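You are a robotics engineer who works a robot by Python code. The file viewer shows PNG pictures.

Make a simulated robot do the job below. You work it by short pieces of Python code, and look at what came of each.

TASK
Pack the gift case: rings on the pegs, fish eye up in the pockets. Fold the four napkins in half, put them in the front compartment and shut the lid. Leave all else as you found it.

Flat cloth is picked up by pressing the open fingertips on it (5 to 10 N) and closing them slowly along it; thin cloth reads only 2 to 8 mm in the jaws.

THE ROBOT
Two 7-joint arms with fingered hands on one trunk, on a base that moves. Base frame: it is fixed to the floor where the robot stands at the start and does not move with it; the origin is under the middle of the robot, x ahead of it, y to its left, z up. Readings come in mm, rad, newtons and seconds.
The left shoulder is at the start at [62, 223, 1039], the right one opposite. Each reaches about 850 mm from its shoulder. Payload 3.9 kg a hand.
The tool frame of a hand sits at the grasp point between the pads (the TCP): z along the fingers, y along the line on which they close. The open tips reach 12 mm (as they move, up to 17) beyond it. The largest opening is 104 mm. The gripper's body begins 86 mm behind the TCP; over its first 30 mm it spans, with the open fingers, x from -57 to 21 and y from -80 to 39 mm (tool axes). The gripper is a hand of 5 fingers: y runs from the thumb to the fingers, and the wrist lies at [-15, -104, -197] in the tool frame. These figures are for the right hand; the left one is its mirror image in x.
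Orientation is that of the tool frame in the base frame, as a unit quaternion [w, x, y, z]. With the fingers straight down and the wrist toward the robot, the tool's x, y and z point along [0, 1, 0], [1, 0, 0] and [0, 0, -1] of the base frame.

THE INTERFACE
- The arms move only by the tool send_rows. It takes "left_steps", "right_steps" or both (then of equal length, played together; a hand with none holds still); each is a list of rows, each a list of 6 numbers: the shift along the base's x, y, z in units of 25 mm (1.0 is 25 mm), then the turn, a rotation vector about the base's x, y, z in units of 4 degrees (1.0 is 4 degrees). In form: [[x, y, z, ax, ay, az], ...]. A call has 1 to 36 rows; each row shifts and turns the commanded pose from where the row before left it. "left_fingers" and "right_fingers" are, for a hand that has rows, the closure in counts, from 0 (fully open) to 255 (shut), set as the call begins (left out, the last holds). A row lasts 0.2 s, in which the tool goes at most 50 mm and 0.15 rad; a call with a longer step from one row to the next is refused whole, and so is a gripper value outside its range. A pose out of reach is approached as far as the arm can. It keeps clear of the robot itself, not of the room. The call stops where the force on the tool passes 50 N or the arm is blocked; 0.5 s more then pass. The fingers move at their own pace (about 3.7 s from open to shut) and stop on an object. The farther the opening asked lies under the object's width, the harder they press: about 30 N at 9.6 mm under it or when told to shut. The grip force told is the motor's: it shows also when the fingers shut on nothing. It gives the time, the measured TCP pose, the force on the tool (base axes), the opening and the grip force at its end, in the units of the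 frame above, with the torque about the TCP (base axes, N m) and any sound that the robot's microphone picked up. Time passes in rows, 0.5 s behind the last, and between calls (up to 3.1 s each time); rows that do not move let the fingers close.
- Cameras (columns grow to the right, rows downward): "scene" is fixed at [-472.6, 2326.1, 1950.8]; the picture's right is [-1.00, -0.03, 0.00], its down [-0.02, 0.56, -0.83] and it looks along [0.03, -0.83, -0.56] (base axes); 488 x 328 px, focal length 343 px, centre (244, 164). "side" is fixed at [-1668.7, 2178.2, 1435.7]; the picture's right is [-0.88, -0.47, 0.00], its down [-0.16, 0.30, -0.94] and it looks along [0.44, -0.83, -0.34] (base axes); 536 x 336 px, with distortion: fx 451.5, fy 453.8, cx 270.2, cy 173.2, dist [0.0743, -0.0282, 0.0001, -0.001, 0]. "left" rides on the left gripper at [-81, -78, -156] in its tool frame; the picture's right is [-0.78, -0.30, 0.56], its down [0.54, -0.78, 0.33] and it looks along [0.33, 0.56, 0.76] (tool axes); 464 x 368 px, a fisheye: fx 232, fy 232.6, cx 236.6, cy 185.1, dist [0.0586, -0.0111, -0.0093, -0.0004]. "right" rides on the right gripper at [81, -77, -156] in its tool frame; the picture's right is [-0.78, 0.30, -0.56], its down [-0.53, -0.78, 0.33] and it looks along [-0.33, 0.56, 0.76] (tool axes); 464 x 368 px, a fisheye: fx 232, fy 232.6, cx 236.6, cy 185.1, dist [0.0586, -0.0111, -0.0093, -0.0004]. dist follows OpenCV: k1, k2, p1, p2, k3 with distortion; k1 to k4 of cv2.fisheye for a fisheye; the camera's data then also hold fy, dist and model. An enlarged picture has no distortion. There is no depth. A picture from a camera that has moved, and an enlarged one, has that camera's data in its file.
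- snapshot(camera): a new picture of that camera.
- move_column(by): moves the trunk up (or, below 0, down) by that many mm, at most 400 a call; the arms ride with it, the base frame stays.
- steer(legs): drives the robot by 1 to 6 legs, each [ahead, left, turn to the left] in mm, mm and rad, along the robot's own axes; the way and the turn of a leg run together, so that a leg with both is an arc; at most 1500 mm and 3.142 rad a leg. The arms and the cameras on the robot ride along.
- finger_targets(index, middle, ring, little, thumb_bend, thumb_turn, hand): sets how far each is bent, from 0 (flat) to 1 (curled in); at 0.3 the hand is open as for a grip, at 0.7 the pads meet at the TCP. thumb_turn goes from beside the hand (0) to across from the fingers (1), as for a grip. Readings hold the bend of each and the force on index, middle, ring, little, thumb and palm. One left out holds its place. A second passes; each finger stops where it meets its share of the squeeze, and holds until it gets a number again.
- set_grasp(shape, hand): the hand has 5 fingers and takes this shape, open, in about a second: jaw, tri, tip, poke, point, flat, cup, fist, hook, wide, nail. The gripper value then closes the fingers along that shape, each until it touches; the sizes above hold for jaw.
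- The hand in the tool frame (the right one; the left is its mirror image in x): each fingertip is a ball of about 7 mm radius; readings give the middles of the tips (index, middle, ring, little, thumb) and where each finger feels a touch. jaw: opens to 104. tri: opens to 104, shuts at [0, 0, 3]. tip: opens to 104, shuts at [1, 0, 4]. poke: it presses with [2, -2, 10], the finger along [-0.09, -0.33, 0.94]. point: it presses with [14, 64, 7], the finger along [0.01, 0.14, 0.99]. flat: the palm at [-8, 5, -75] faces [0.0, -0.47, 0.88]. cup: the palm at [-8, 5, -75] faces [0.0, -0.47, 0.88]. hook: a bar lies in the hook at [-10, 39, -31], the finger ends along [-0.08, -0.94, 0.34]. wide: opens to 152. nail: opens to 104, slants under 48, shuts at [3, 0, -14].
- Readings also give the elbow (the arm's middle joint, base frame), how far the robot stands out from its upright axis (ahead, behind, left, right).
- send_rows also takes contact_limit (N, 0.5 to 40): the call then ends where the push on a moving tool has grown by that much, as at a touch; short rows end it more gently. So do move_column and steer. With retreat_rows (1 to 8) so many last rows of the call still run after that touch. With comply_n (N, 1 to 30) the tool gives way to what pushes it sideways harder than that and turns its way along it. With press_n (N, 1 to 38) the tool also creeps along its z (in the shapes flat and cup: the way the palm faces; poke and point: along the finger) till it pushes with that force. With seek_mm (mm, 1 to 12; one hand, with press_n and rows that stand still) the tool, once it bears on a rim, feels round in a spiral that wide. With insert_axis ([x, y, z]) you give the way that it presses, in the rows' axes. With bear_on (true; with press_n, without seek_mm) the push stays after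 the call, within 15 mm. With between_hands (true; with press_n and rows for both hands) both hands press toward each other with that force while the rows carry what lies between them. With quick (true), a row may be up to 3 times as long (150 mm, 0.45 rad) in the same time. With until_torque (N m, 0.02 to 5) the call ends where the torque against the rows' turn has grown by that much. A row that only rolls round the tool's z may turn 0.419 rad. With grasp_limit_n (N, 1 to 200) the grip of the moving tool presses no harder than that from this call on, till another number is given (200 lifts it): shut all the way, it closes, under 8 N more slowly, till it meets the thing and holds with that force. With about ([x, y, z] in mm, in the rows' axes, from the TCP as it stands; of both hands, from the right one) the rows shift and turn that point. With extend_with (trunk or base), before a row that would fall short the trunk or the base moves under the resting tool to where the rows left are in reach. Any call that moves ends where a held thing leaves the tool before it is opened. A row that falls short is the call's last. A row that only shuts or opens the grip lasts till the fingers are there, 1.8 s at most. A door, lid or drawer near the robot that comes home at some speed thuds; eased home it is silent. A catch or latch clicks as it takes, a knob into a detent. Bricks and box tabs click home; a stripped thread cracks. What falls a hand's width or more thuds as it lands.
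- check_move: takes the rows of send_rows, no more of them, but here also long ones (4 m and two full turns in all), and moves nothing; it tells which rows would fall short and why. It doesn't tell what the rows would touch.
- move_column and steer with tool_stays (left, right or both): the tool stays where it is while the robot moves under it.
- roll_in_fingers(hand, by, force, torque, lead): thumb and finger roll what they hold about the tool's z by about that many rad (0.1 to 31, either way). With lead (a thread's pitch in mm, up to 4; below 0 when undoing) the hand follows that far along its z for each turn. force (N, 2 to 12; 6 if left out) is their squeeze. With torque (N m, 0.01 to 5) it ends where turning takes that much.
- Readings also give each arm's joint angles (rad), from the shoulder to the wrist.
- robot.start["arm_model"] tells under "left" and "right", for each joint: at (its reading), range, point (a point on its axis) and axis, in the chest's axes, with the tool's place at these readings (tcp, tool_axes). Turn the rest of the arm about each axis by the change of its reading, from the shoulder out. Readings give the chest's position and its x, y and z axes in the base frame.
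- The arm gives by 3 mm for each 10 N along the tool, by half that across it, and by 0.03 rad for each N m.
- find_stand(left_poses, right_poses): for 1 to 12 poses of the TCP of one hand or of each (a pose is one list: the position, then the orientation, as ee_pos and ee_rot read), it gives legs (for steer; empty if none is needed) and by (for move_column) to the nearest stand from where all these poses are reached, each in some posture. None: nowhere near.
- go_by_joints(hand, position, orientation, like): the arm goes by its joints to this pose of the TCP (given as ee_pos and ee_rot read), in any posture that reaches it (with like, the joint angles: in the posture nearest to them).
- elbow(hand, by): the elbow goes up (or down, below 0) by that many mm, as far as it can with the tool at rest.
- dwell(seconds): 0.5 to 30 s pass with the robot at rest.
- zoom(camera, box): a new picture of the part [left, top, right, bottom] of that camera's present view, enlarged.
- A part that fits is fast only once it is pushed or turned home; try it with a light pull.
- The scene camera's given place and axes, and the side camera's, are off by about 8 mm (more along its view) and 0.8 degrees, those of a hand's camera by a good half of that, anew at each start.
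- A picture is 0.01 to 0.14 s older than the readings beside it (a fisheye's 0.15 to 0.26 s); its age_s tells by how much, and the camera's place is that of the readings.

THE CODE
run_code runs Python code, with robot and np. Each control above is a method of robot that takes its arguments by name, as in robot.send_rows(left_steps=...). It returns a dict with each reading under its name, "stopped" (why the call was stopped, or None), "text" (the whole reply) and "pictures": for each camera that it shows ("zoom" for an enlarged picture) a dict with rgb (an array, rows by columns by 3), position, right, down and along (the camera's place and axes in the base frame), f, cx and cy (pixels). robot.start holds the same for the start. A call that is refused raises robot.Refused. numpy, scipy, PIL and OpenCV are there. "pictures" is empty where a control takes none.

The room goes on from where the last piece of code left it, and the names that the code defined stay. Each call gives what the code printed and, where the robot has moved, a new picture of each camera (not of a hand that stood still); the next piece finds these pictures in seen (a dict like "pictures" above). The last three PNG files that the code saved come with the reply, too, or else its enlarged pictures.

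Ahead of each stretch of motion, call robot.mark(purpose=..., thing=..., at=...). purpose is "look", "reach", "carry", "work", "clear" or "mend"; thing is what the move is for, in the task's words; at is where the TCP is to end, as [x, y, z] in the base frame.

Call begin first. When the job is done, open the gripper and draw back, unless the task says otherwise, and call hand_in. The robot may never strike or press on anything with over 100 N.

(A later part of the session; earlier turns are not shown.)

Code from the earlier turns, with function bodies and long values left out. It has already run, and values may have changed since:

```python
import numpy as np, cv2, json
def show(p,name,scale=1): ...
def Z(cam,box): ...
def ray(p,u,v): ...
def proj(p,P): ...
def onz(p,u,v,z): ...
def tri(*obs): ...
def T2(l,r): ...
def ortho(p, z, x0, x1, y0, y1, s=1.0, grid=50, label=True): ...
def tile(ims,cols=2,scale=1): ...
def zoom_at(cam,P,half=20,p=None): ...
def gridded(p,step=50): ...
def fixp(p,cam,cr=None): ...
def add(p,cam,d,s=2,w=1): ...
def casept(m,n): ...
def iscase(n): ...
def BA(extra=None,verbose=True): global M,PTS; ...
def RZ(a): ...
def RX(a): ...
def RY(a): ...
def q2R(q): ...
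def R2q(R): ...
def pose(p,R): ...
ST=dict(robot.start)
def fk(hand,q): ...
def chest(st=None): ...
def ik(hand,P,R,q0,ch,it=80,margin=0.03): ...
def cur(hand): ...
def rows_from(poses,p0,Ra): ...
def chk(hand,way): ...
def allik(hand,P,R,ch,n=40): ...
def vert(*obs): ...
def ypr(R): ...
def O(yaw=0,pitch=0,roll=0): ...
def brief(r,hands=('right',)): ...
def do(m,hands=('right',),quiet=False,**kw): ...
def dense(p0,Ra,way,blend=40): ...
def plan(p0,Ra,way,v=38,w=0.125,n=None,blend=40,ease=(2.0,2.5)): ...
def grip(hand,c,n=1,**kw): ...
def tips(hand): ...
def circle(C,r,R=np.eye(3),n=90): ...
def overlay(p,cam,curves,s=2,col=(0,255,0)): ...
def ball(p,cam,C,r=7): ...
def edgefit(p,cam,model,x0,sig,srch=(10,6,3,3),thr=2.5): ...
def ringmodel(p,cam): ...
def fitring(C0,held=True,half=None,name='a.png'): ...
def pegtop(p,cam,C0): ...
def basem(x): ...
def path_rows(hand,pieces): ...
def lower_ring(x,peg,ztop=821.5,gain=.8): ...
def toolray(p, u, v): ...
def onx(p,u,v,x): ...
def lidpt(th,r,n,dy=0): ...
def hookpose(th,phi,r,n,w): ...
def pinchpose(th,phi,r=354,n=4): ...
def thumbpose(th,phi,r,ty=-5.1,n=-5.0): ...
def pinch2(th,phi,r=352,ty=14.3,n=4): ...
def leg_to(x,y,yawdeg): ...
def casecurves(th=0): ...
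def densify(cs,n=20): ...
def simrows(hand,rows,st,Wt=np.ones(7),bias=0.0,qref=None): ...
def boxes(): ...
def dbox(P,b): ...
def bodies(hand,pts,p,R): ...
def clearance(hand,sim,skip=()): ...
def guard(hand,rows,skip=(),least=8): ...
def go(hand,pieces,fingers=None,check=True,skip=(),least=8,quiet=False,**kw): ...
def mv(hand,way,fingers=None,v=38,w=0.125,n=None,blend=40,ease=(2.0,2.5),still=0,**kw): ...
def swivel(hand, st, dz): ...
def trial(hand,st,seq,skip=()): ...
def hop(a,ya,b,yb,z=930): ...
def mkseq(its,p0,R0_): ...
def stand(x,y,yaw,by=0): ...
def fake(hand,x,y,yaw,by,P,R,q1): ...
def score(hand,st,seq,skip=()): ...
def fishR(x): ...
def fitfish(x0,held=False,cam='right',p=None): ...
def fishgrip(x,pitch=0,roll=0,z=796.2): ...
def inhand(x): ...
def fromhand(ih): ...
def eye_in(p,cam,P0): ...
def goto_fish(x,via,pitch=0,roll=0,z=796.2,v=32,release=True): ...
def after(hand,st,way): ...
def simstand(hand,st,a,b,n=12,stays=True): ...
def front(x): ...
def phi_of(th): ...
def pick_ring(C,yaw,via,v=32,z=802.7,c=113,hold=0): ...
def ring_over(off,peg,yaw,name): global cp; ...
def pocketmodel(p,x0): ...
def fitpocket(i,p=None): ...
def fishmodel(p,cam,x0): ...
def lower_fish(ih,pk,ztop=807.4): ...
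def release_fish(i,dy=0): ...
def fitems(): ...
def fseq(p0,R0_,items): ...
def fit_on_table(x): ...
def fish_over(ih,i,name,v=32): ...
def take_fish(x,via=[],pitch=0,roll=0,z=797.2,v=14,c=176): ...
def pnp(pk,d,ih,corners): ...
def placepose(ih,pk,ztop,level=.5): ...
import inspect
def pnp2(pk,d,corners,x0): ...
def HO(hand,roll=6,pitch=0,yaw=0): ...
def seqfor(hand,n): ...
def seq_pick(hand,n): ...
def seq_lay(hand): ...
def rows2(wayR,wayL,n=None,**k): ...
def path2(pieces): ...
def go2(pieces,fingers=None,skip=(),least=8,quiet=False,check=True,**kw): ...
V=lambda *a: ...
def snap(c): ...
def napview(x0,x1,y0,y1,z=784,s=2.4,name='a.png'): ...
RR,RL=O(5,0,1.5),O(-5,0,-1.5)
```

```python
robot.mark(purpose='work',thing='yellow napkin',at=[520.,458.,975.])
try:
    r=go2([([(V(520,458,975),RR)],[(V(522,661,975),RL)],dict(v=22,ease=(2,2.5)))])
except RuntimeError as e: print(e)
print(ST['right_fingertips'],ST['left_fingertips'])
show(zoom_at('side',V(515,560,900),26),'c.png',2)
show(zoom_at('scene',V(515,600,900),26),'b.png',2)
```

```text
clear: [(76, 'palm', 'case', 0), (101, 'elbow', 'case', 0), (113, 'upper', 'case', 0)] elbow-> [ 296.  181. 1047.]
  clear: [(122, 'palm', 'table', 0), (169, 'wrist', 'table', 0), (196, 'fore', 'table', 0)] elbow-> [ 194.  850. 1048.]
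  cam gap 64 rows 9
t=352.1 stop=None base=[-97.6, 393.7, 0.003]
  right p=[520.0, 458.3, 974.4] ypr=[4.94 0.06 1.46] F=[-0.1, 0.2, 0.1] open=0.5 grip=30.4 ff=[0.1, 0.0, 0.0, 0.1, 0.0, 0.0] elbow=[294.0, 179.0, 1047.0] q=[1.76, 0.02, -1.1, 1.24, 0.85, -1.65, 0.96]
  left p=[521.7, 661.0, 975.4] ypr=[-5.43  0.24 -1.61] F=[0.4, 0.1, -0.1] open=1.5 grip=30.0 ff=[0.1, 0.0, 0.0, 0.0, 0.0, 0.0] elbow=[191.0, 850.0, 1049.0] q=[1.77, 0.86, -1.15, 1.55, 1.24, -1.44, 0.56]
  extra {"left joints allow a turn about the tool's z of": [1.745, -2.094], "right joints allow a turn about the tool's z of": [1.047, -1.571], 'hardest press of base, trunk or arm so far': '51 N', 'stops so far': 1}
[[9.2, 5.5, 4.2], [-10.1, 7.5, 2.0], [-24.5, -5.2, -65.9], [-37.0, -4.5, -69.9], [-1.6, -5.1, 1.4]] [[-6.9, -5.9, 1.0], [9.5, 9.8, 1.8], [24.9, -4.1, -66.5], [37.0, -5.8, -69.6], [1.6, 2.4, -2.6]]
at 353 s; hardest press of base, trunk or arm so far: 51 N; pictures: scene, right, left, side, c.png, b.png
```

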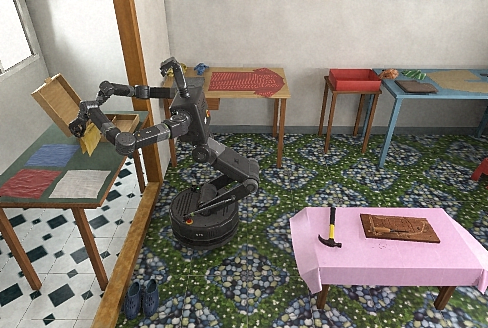

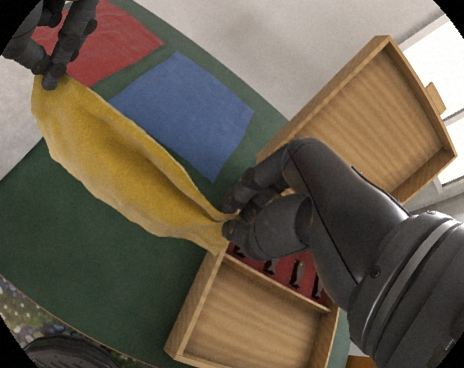

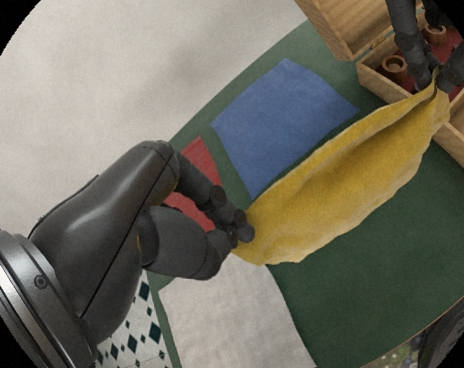

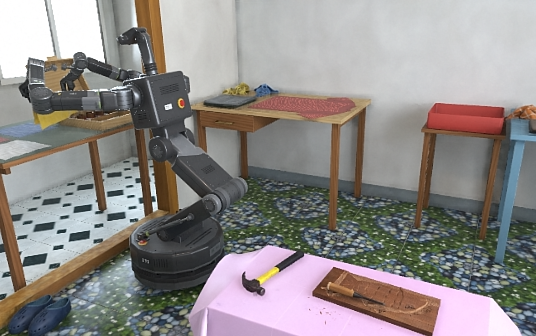

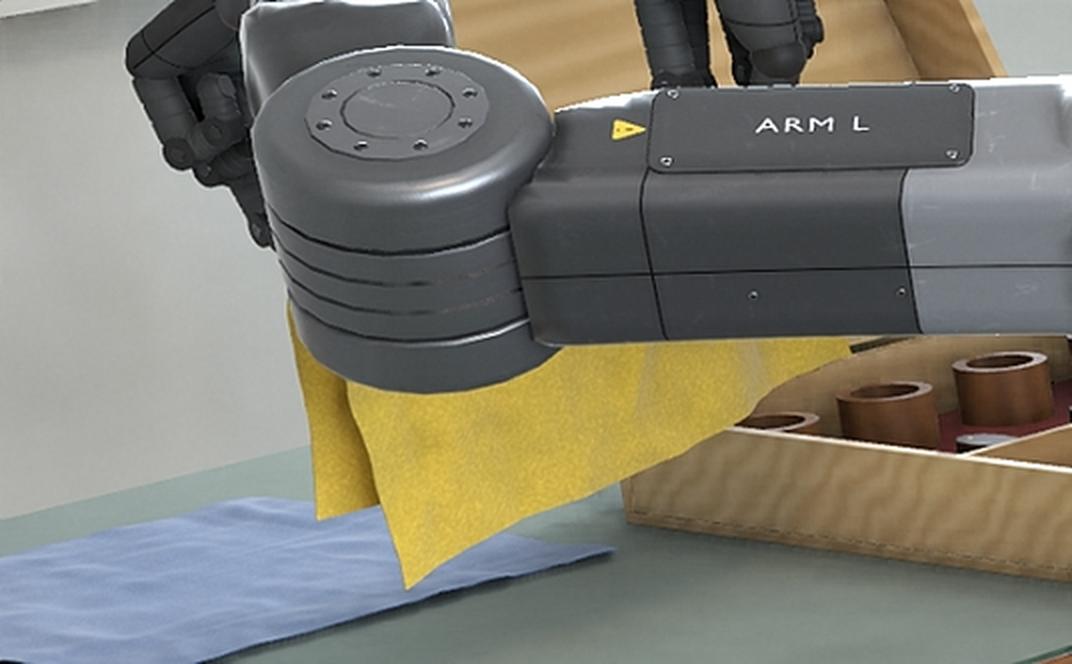

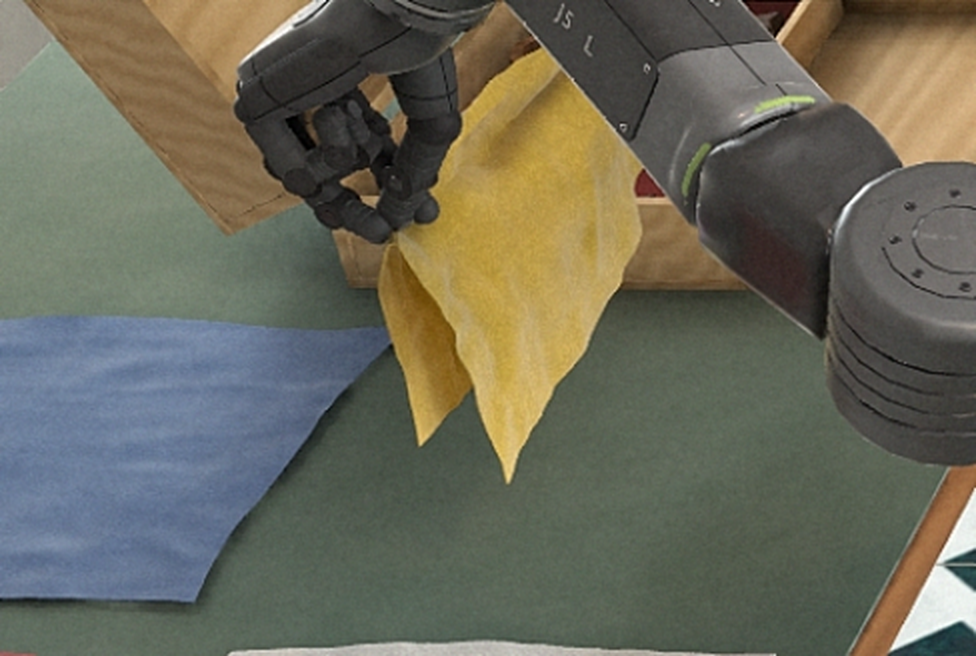

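```python
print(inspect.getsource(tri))
zs=zoom_at('side',V(515,560,900),26); zc=zoom_at('scene',V(515,600,900),26)
for nm,a,b in [('near',(409,589),(508,484)),('far',(317,519),(420,446))]:
    print(nm,tri([(fixp(zs,'side'),a[0]/2,a[1]/2),(fixp(zc,'scene'),b[0]/2,b[1]/2)]))
show(zoom_at('left',V(515,460,930),50),'a.png',1.8); show(zoom_at('right',V(515,660,900),50),'b.png',1.8)
```

```text
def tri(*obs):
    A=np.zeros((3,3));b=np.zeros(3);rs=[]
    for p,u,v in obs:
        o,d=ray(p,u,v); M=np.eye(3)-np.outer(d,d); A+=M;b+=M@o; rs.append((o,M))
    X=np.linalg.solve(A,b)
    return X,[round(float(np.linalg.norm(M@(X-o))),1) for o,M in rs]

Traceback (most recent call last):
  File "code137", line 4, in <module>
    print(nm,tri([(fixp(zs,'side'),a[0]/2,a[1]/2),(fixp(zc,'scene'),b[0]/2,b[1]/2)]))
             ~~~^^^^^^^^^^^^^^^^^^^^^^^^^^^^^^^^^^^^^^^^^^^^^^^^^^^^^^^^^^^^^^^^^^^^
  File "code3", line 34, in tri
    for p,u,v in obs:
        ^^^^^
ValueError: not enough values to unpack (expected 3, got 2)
at 353 s; hardest press of base, trunk or arm so far: 51 N; pictures: 651_zoom.png, 653_zoom.png
```

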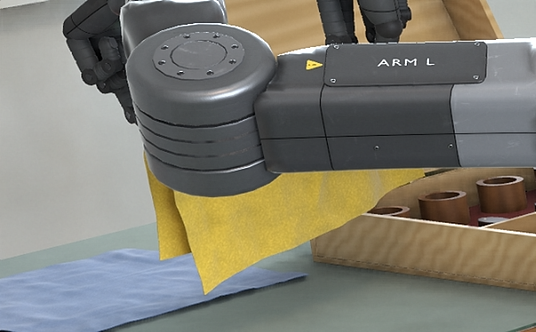

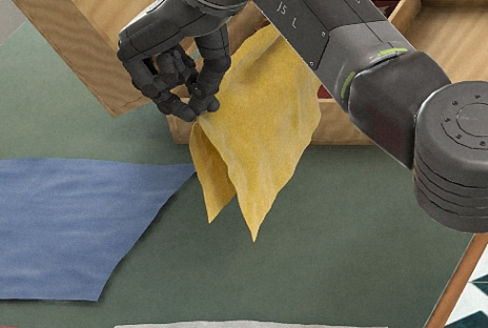

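```python
for nm,a,b in [('near',(409,589),(508,484)),('far',(317,519),(420,446))]:
    print(nm,tri((fixp(zs,'side'),a[0]/2,a[1]/2),(fixp(zc,'scene'),b[0]/2,b[1]/2)))
zl=zoom_at('left',V(515,460,930),50); zr=zoom_at('right',V(515,660,900),50)
show(zl,'a.png',2); show(zr,'b.png',2)
```

```text
near (array([510.5 , 666.66, 831.95]), [0.1, 0.1])
far (array([537.33, 683.39, 862.94]), [0.1, 0.1])
at 353 s; hardest press of base, trunk or arm so far: 51 N; pictures: a.png, b.png
```

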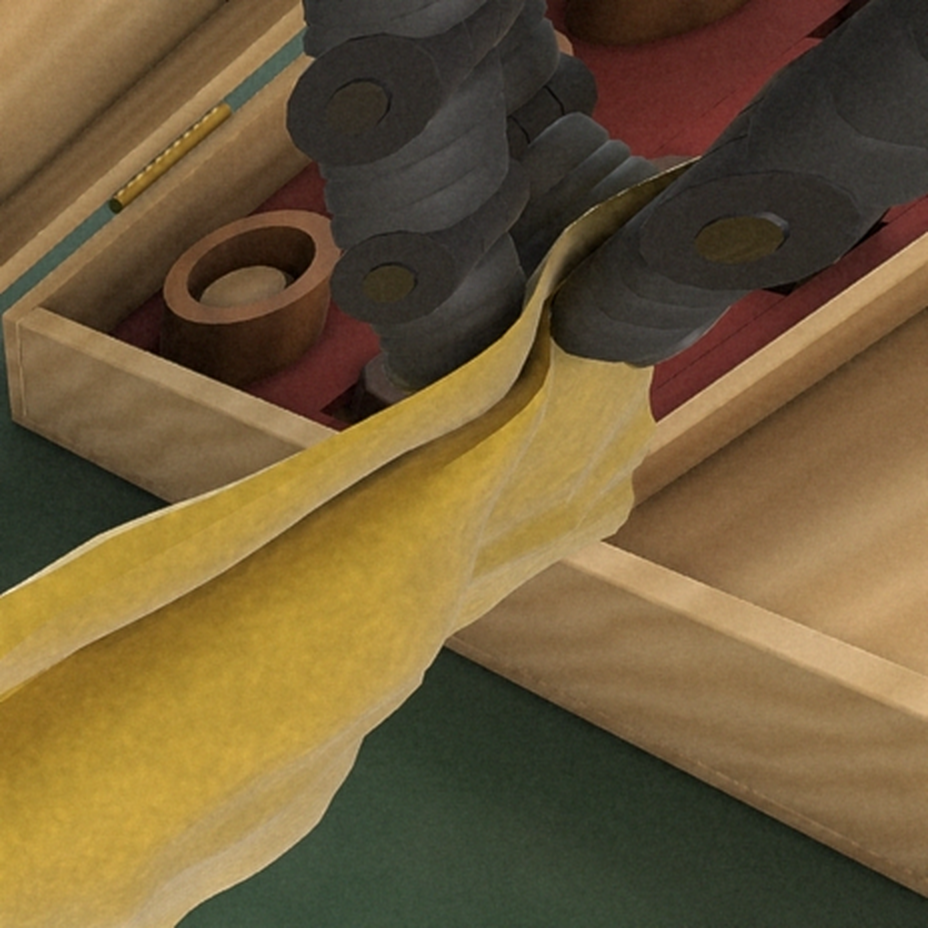

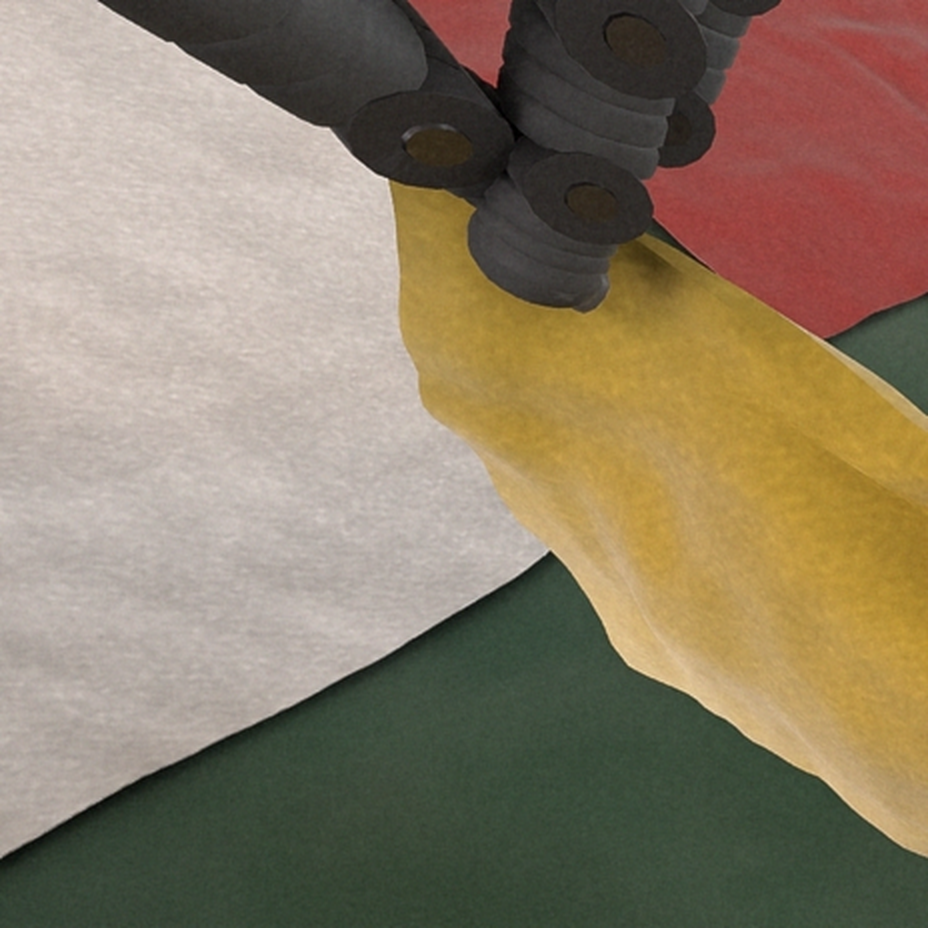

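```python
from scipy.optimize import minimize
def strip(L,a0,path,Lg=20.,mu=.8,floor=788.,div=(555.,813.),clamp=1.0):
    n=int(round(L/9)); ds=L/n; B=Lg**3; th=np.linspace(a0,0,n)*0.5; K=60.
    def pos(th,P): return np.c_[P[0]+np.cumsum(ds*np.sin(th)),P[1]-np.cumsum(ds*np.cos(th))]
    out=[]; Xp=None; Nn=np.zeros(n)
    for P in path:
        t0=np.radians(a0)+ (np.radians(P[2]) if len(P)>2 else 0)
        if Xp is None: th=np.linspace(t0,0,n)
        for it in range(3):
            def E(th):
                X=pos(th,P); d=np.diff(np.r_[t0,th]); w=np.r_[2*clamp,np.ones(n-1)]
                g=np.zeros((n,2)); m=np.r_[np.ones(n-1),.5]*ds
                e=.5*B/ds*(w*d*d).sum()+(m*(X[:,1]-floor)).sum(); g[:,1]+=m
                pen=np.maximum(floor-X[:,1],0); e+=.5*K*(pen**2).sum(); g[:,1]-=K*pen
                px=X[:,0]-div[0]; pz=div[1]-X[:,1]; ins=(px>0)&(pz>0); ax=ins&(px<pz); az=ins&~ax
                e+=.5*K*((px[ax]**2).sum()+(pz[az]**2).sum()); g[ax,0]+=K*px[ax]; g[az,1]-=K*pz[az]
                if Xp is not None:
                    dx=X[:,0]-Xp[:,0]; s=np.sqrt(dx*dx+.003); e+=(mu*Nn*s).sum(); g[:,0]+=mu*Nn*dx/s
                G=np.cumsum(g[::-1],0)[::-1]; gt=ds*(G[:,0]*np.cos(th)+G[:,1]*np.sin(th)); wd=B/ds*w*d; gt+=wd-np.r_[wd[1:],0]
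                return e,gt
            th=minimize(E,th,jac=True,method='BFGS',options=dict(gtol=1e-2,maxiter=200)).x
            X=pos(th,P); Nn=.5*Nn+.5*K*np.maximum(floor-X[:,1],0)
        Xp=X; out.append(np.vstack([P[:2],X]))
    return out
def poly(w,step=2.5):
    w=np.array(w,float); s=np.r_[0,np.cumsum(np.linalg.norm(np.diff(w[:,:2],axis=0),axis=1))]; t=np.linspace(0,s[-1],int(s[-1]/step)+1)
    return np.stack([np.interp(t,s,w[:,k]) for k in range(w.shape[1])],1)
def draw(cases,name='a.png'):
    ims=[]
    for sets in cases:
        im=np.full((330,400,3),255,np.uint8); f=lambda X:np.c_[(X[:,0]-380)*1.8,(960-X[:,1])*1.8].astype(np.int32)
        cv2.polylines(im,[f(np.array([[388,831],[395,831],[395,786],[555,786],[555,813],[560,813]]))],False,(0,0,0),1)
        for o,c in zip(sets,[(220,0,0),(0,0,220)]):
            for X in o[::12]+[o[-1]]: cv2.polylines(im,[f(X)],False,c,1,cv2.LINE_AA)
        cv2.putText(im,' '.join('%.0f'%o[-1][-1,0] for o in sets),(5,15),0,.5,(0,0,0)); ims.append(im)
    show(np.vstack([np.hstack(ims[i:i+3]) for i in range(0,len(ims),3)]),name)
for Lg in (16,20,25): print(Lg,strip(137,-55,[(0,2000)],Lg)[0][-1],strip(107,20,[(0,2000)],Lg)[0][-1])
import time; t0=time.time()
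A=[(565,935),(560,920),(535,912),(525,890),(480,845),(445,822)]
Bq=[(565,935),(560,920),(520,905),(430,825)]
cases=[]
for w in (A,Bq):
    pa=poly(w)
    cases+=[[strip(137,-55,pa),strip(107,20,pa)],[strip(120,-60,pa-[0,10]),strip(97,15,pa-[0,10])],[strip(85,-20,pa-[-10,20]),strip(85,10,pa-[-10,20])]]
draw(cases); print(time.time()-t0)
```

```text
16 [  -4.19 1863.6 ] [   1.87 1893.11]
20 [  -6.59 1864.18] [   2.93 1893.2 ]
25 [ -10.03 1865.03] [   4.53 1893.33]
5.954092264175415
at 353 s; hardest press of base, trunk or arm so far: 51 N; pictures: a.png
```

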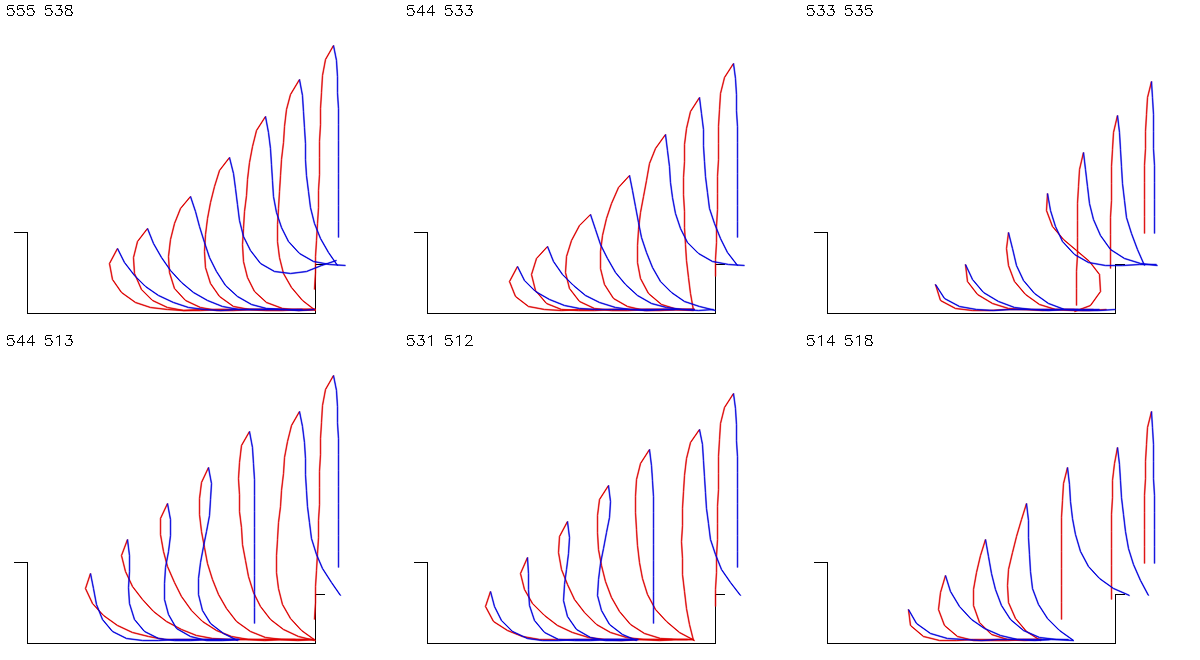

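```python
A=[(556,940,0),(555,914,0),(535,900,4),(505,868,10),(457,820,20)]
cases=[]
for Lg in (20,28):
    pa=poly(A)
    cases+=[[strip(137,-55,pa,Lg,div=(551,813)),strip(107,25,pa,Lg,div=(551,813))],[strip(115,-50,pa+[8,-10,0],Lg),strip(97,20,pa+[8,-10,0],Lg)],[strip(85,-25,pa+np.outer(np.linspace(0,1,len(pa)),[20,12,0])+[2,-25,0],Lg,div=(559,813)),strip(85,12,pa+np.outer(np.linspace(0,1,len(pa)),[20,12,0])+[2,-25,0],Lg,div=(559,813))]]
draw(cases)
```

```text
at 353 s; hardest press of base, trunk or arm so far: 51 N; pictures: a.png
```

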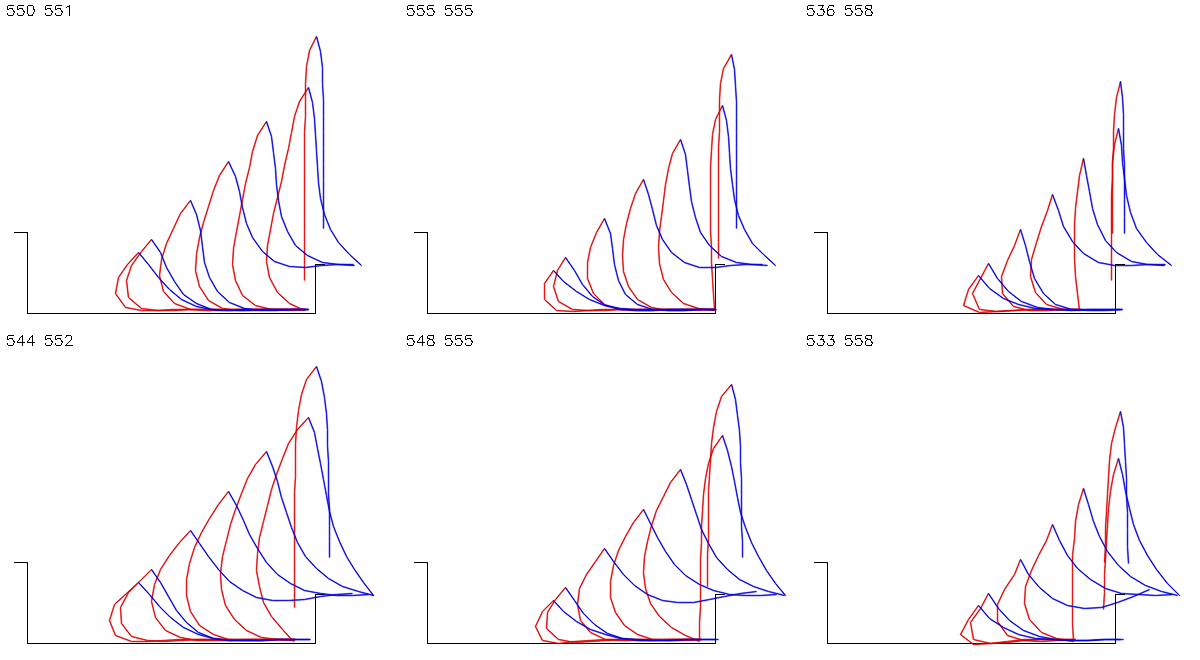

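```python
robot.mark(purpose='carry',thing='yellow napkin',at=[474.,139.,816.])
try:
    r=go2([([(V(535,330,975),RR,80),(V(558,165,950),RR,25),(V(561,139,922),RR)],[(V(533,531,990),RL,80),(V(554,363,983),RL,25),(V(556,337,957),RL)],dict(v=32,ease=(3,4)))])
except RuntimeError as e: print(e)
show(zoom_at('side',V(540,240,880),26),'c.png',2)
show(zoom_at('scene',V(540,280,870),22),'b.png',2)
```

```text
clear: [(85, 'fore', 'post', 13), (87, 'elbow', 'post', 9), (99, 'upper', 'post', 9)] elbow-> [224. -34. 992.]
  clear: [(184, 'palm', 'case', 13), (197, 'palm', 'lid', 13), (226, 'elbow', 'table', 13)] elbow-> [ 293.  610. 1072.]
  cam gap 64 rows 14
t=356.5 stop=None base=[-97.6, 393.7, 0.003]
  right p=[561.0, 138.4, 922.2] ypr=[4.94 0.15 1.7 ] F=[-0.1, 0.1, 0.4] open=0.5 grip=29.6 ff=[0.0, 0.0, 0.1, 0.0, 0.1, 0.1] elbow=[221.0, -34.0, 993.0] q=[1.54, 0.71, -0.94, 1.44, 1.03, -1.44, 0.5]
  left p=[556.5, 337.0, 956.8] ypr=[-4.94 -0.04 -1.06] F=[0.5, 0.5, 0.1] open=1.5 grip=30.1 ff=[0.1, 0.1, 0.0, 0.0, 0.0, 0.0] elbow=[290.0, 610.0, 1073.0] q=[1.85, 0.04, -1.31, 1.1, 1.02, -1.45, 0.94]
  extra {"left joints allow a turn about the tool's z of": [1.396, -0.873], "right joints allow a turn about the tool's z of": [1.92, -1.396], 'hardest press of base, trunk or arm so far': '51 N', 'stops so far': 1}
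at 357 s; hardest press of base, trunk or arm so far: 51 N; pictures: scene, right, left, side, c.png, b.png
```

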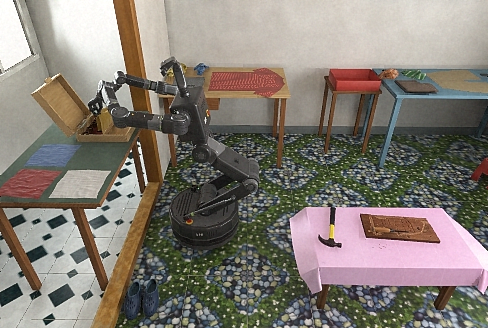

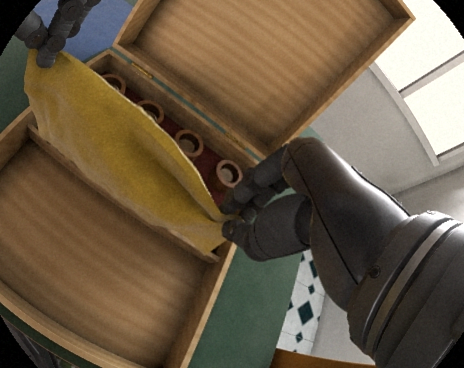

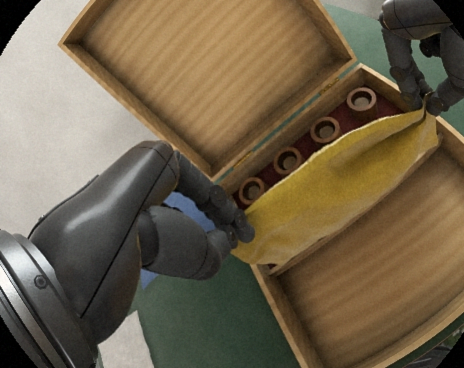

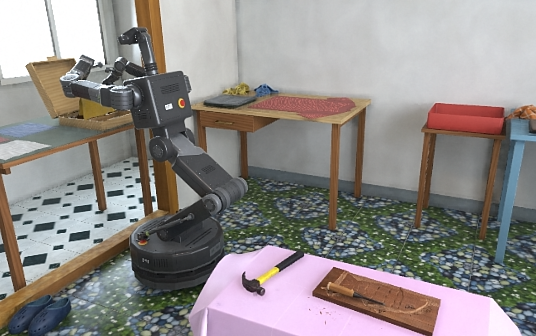

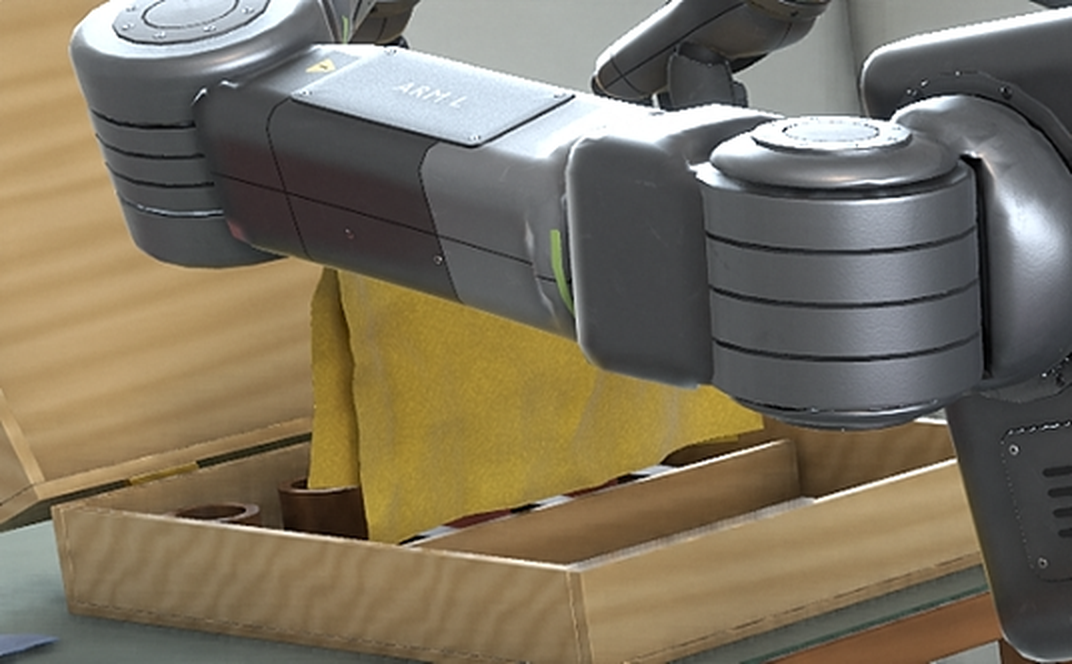

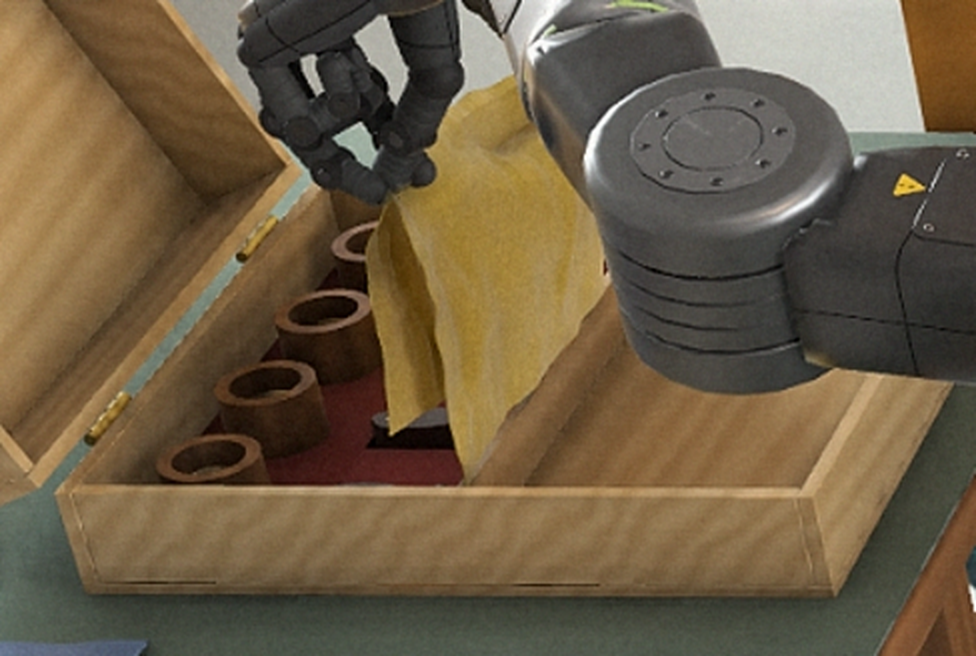

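```python
zs=zoom_at('side',V(540,240,880),26); zc=zoom_at('scene',V(540,280,870),22)
pl=snap('left'); pr=snap('right')
for nm,a,b in [('near',(369,541),(467,483)),('far',(309,490),(391,436))]:
    print(nm,tri((fixp(zs,'side'),a[0]/2,a[1]/2),(fixp(zc,'scene'),b[0]/2,b[1]/2)))
print('nearR',tri((fixp(zs,'side'),763/2,428/2),(fixp(pr,'right'),207.5,254),(fixp(pl,'left'),438,144)))
print('nearL',tri((fixp(zs,'side'),369/2,541/2),(fixp(pr,'right'),39,131)))
show(np.hstack([ortho(fixp(pl,'left'),816,480,640,70,410,2.2,20),ortho(fixp(pr,'right'),816,480,640,70,410,2.2,20)]),'a.png')
```

```text
near (array([547.88, 368.57, 822.21]), [1.9, 1.9])
far (array([575.29, 373.62, 846.26]), [0.1, 0.1])
nearR (array([556.1 , 112.64, 826.5 ]), [1.6, 1.2, 2.3])
nearL (array([553.66, 363.2 , 822.51]), [0.8, 0.8])
at 357 s; hardest press of base, trunk or arm so far: 51 N; pictures: a.png
```

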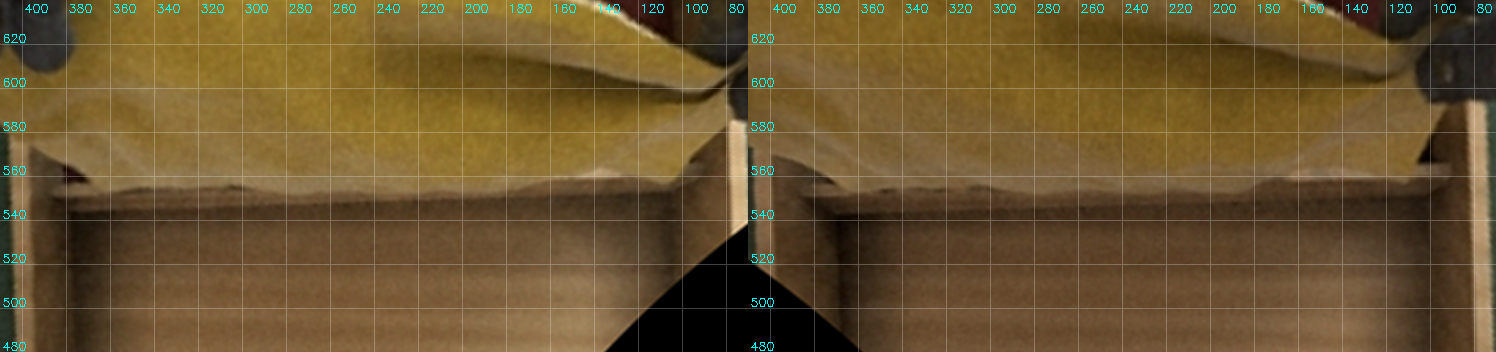

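```python
def OR(p): return O(5,p,1.5)
def OL(p): return O(-5,p,-1.5)
wr=[(V(553,139,917),OR(0),4),(V(552,139,882),OR(0),8),(V(535,139,868),OR(4),15),(V(510,139,846),OR(10),15),(V(474,139,817),OR(20))]
wl=[(V(548,337,952),OL(0),4),(V(547,337,921),OL(0),8),(V(528,337,906),OL(4),15),(V(500,337,874),OL(10),15),(V(455,337,828),OL(20))]
def sync(wr,wl,ns):
    pcs=[]
    for k,n in enumerate(ns):
        pcs.append(([wr[k][:2]],[wl[k][:2]],dict(n=n,ease=(1.5 if k==0 else 0,2 if k==len(ns)-1 else 0))))
    return pcs
try:
    r=go2(sync(wr,wl,[2,4,3,4,7]))
except RuntimeError as e: print(e)
show(zoom_at('scene',V(500,280,830),20),'b.png',2)
napview(370,600,70,410,z=790,s=2.2)
```

```text
clear: [(45, 'palm', 'case', 19), (63, 'wrist', 'case', 19), (84, 'fore', 'post', 0)] elbow-> [ 105. -115.  931.]
  clear: [(56, 'palm', 'case', 19), (77, 'wrist', 'case', 19), (106, 'palm', 'table', 19)] elbow-> [284. 674. 982.]
  cam gap 68 rows 20
t=361.2 stop=None base=[-97.6, 393.7, 0.003]
  right p=[474.0, 139.2, 816.7] ypr=[ 5.23 19.89  1.64] F=[-0.3, 0.0, -0.1] open=0.2 grip=30.2 ff=[0.1, 0.0, 0.0, 0.1, 0.0, 0.0] elbow=[102.0, -114.0, 936.0] q=[1.04, 1.08, -0.95, 2.07, 0.53, -1.0, 0.97]
  left p=[455.0, 336.8, 827.9] ypr=[-4.89 20.05 -1.69] F=[0.6, 0.5, 0.1] open=1.5 grip=29.8 ff=[0.1, 0.0, 0.1, 0.0, 0.1, 0.0] elbow=[282.0, 676.0, 987.0] q=[1.6, 0.25, -1.6, 1.86, 0.41, -1.5, 1.58]
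  extra {"left joints allow a turn about the tool's z of": [1.222, -1.745], "right joints allow a turn about the tool's z of": [1.222, -3.665], 'hardest press of base, trunk or arm so far': '51 N', 'stops so far': 1}
at 362 s; hardest press of base, trunk or arm so far: 51 N; pictures: scene, right, left, side, b.png, a.png
```

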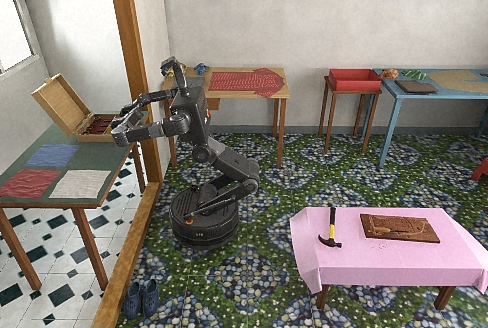

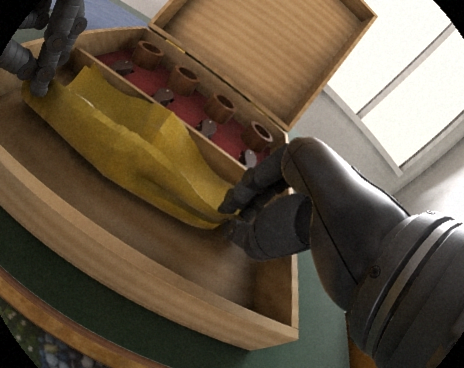

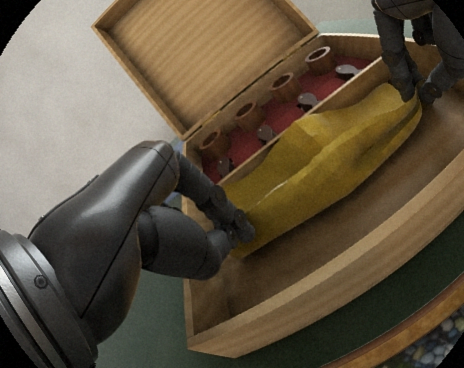

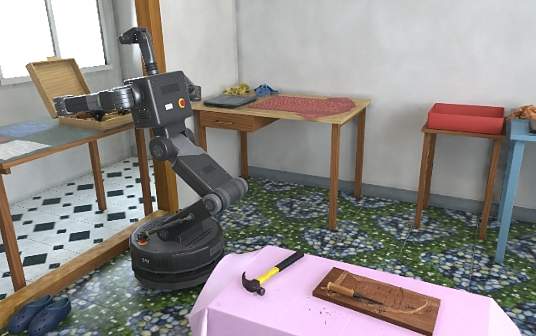

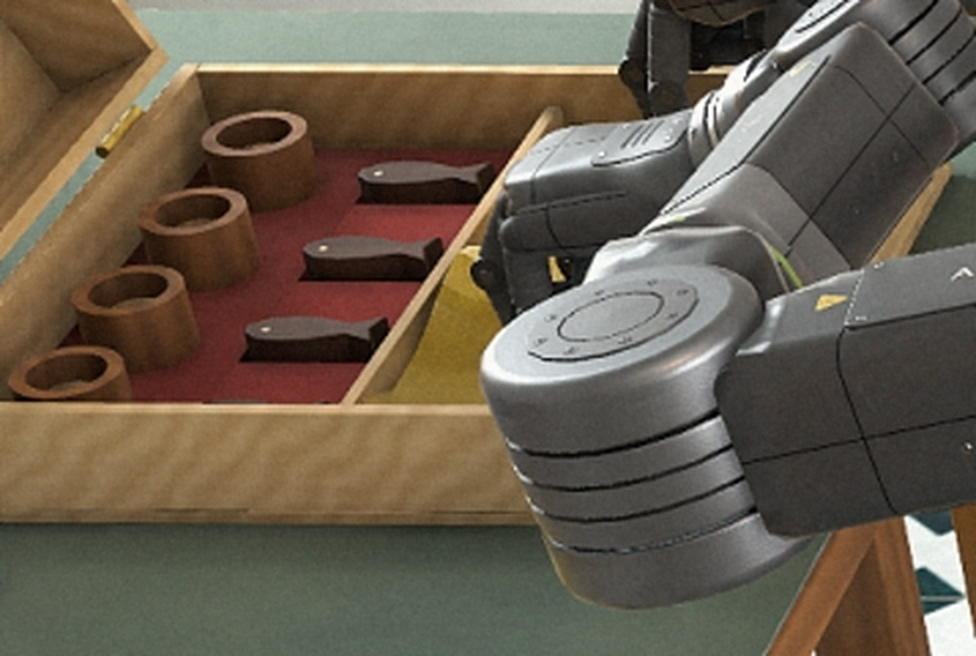

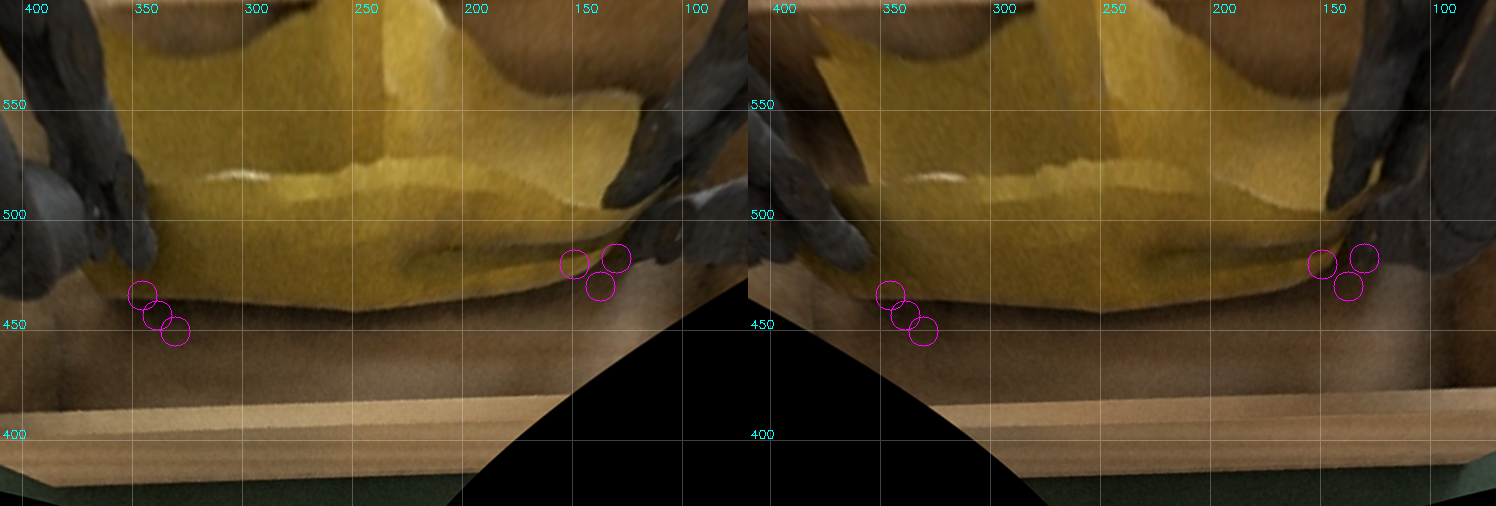

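```python
show(zoom_at('right',V(510,260,800),85),'a.png',2); show(zoom_at('left',V(510,220,800),85),'b.png',2)
```

```text
at 362 s; hardest press of base, trunk or arm so far: 51 N; pictures: a.png, b.png
```

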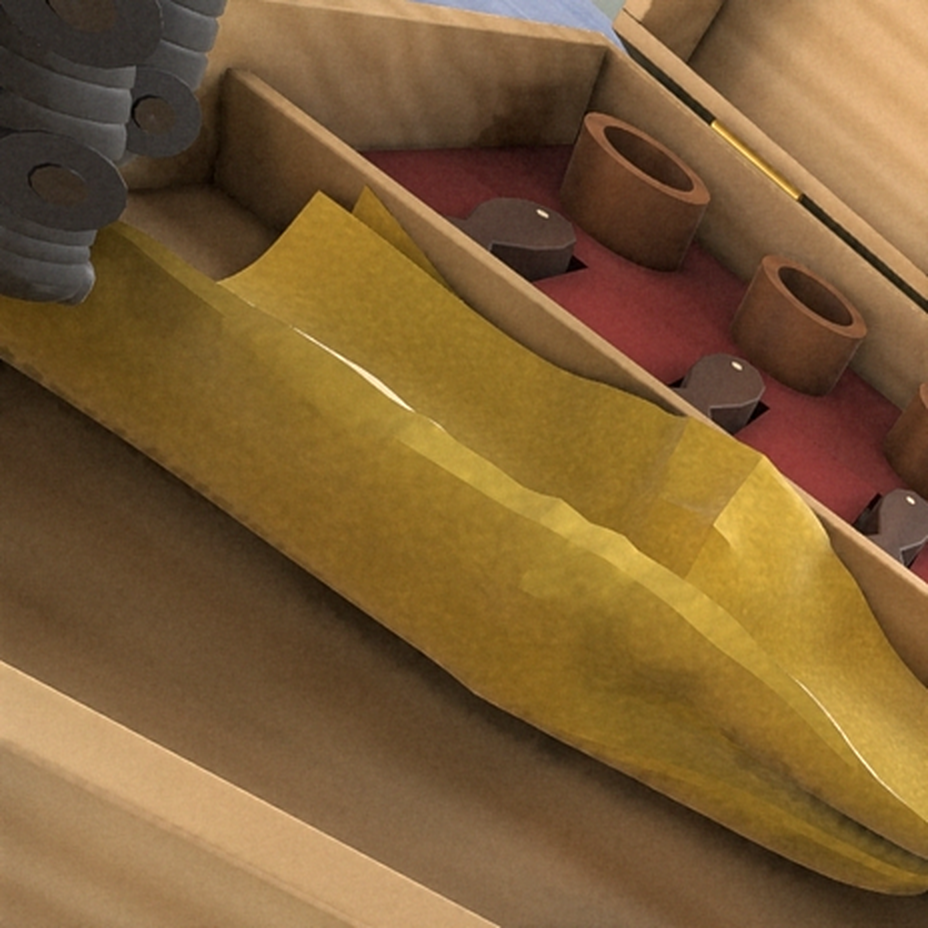

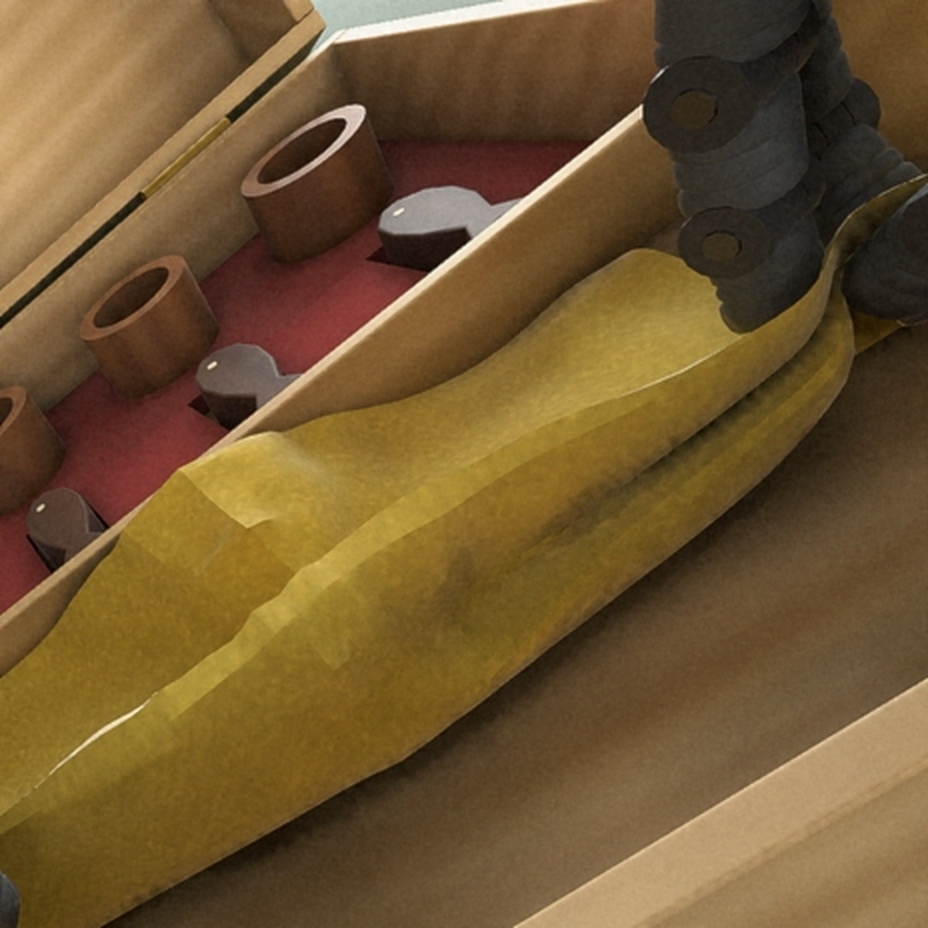

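```python
try:
    r=go2([([(V(464,137,812),OR(22))],[(V(446,340,821),OL(22))],dict(n=4,ease=(1,1.5)))])
except RuntimeError as e: print(e)
show(zoom_at('right',V(510,260,800),85),'a.png',2); show(zoom_at('left',V(510,220,800),85),'b.png',2)
```

```text
clear: [(39, 'palm', 'case', 3), (60, 'wrist', 'case', 3), (90, 'palm', 'table', 3)] elbow-> [  92. -121.  933.]
  clear: [(48, 'palm', 'case', 3), (72, 'wrist', 'case', 3), (99, 'palm', 'table', 3)] elbow-> [281. 678. 981.]
  cam gap 73 rows 4
t=363.5 stop=None base=[-97.6, 393.7, 0.003]
  right p=[463.7, 136.8, 812.2] ypr=[ 4.8  21.68  1.64] F=[-0.2, 0.1, 0.2] open=0.2 grip=30.0 ff=[0.0, 0.0, 0.1, 0.0, 0.1, 0.1] elbow=[90.0, -119.0, 935.0] q=[0.99, 1.11, -0.94, 2.12, 0.45, -0.98, 1.03]
  left p=[445.5, 340.4, 821.7] ypr=[-5.01 21.52 -1.44] F=[0.6, 0.0, 0.2] open=1.5 grip=30.4 ff=[0.0, 0.0, 0.0, 0.0, 0.0, 0.0] elbow=[280.0, 679.0, 981.0] q=[1.58, 0.26, -1.62, 1.9, 0.36, -1.52, 1.61]
  extra {"left joints allow a turn about the tool's z of": [1.222, -1.571], "right joints allow a turn about the tool's z of": [1.222, -3.84], 'hardest press of base, trunk or arm so far': '51 N', 'stops so far': 1}
at 364 s; hardest press of base, trunk or arm so far: 51 N; pictures: scene, right, left, side, a.png, b.png
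```

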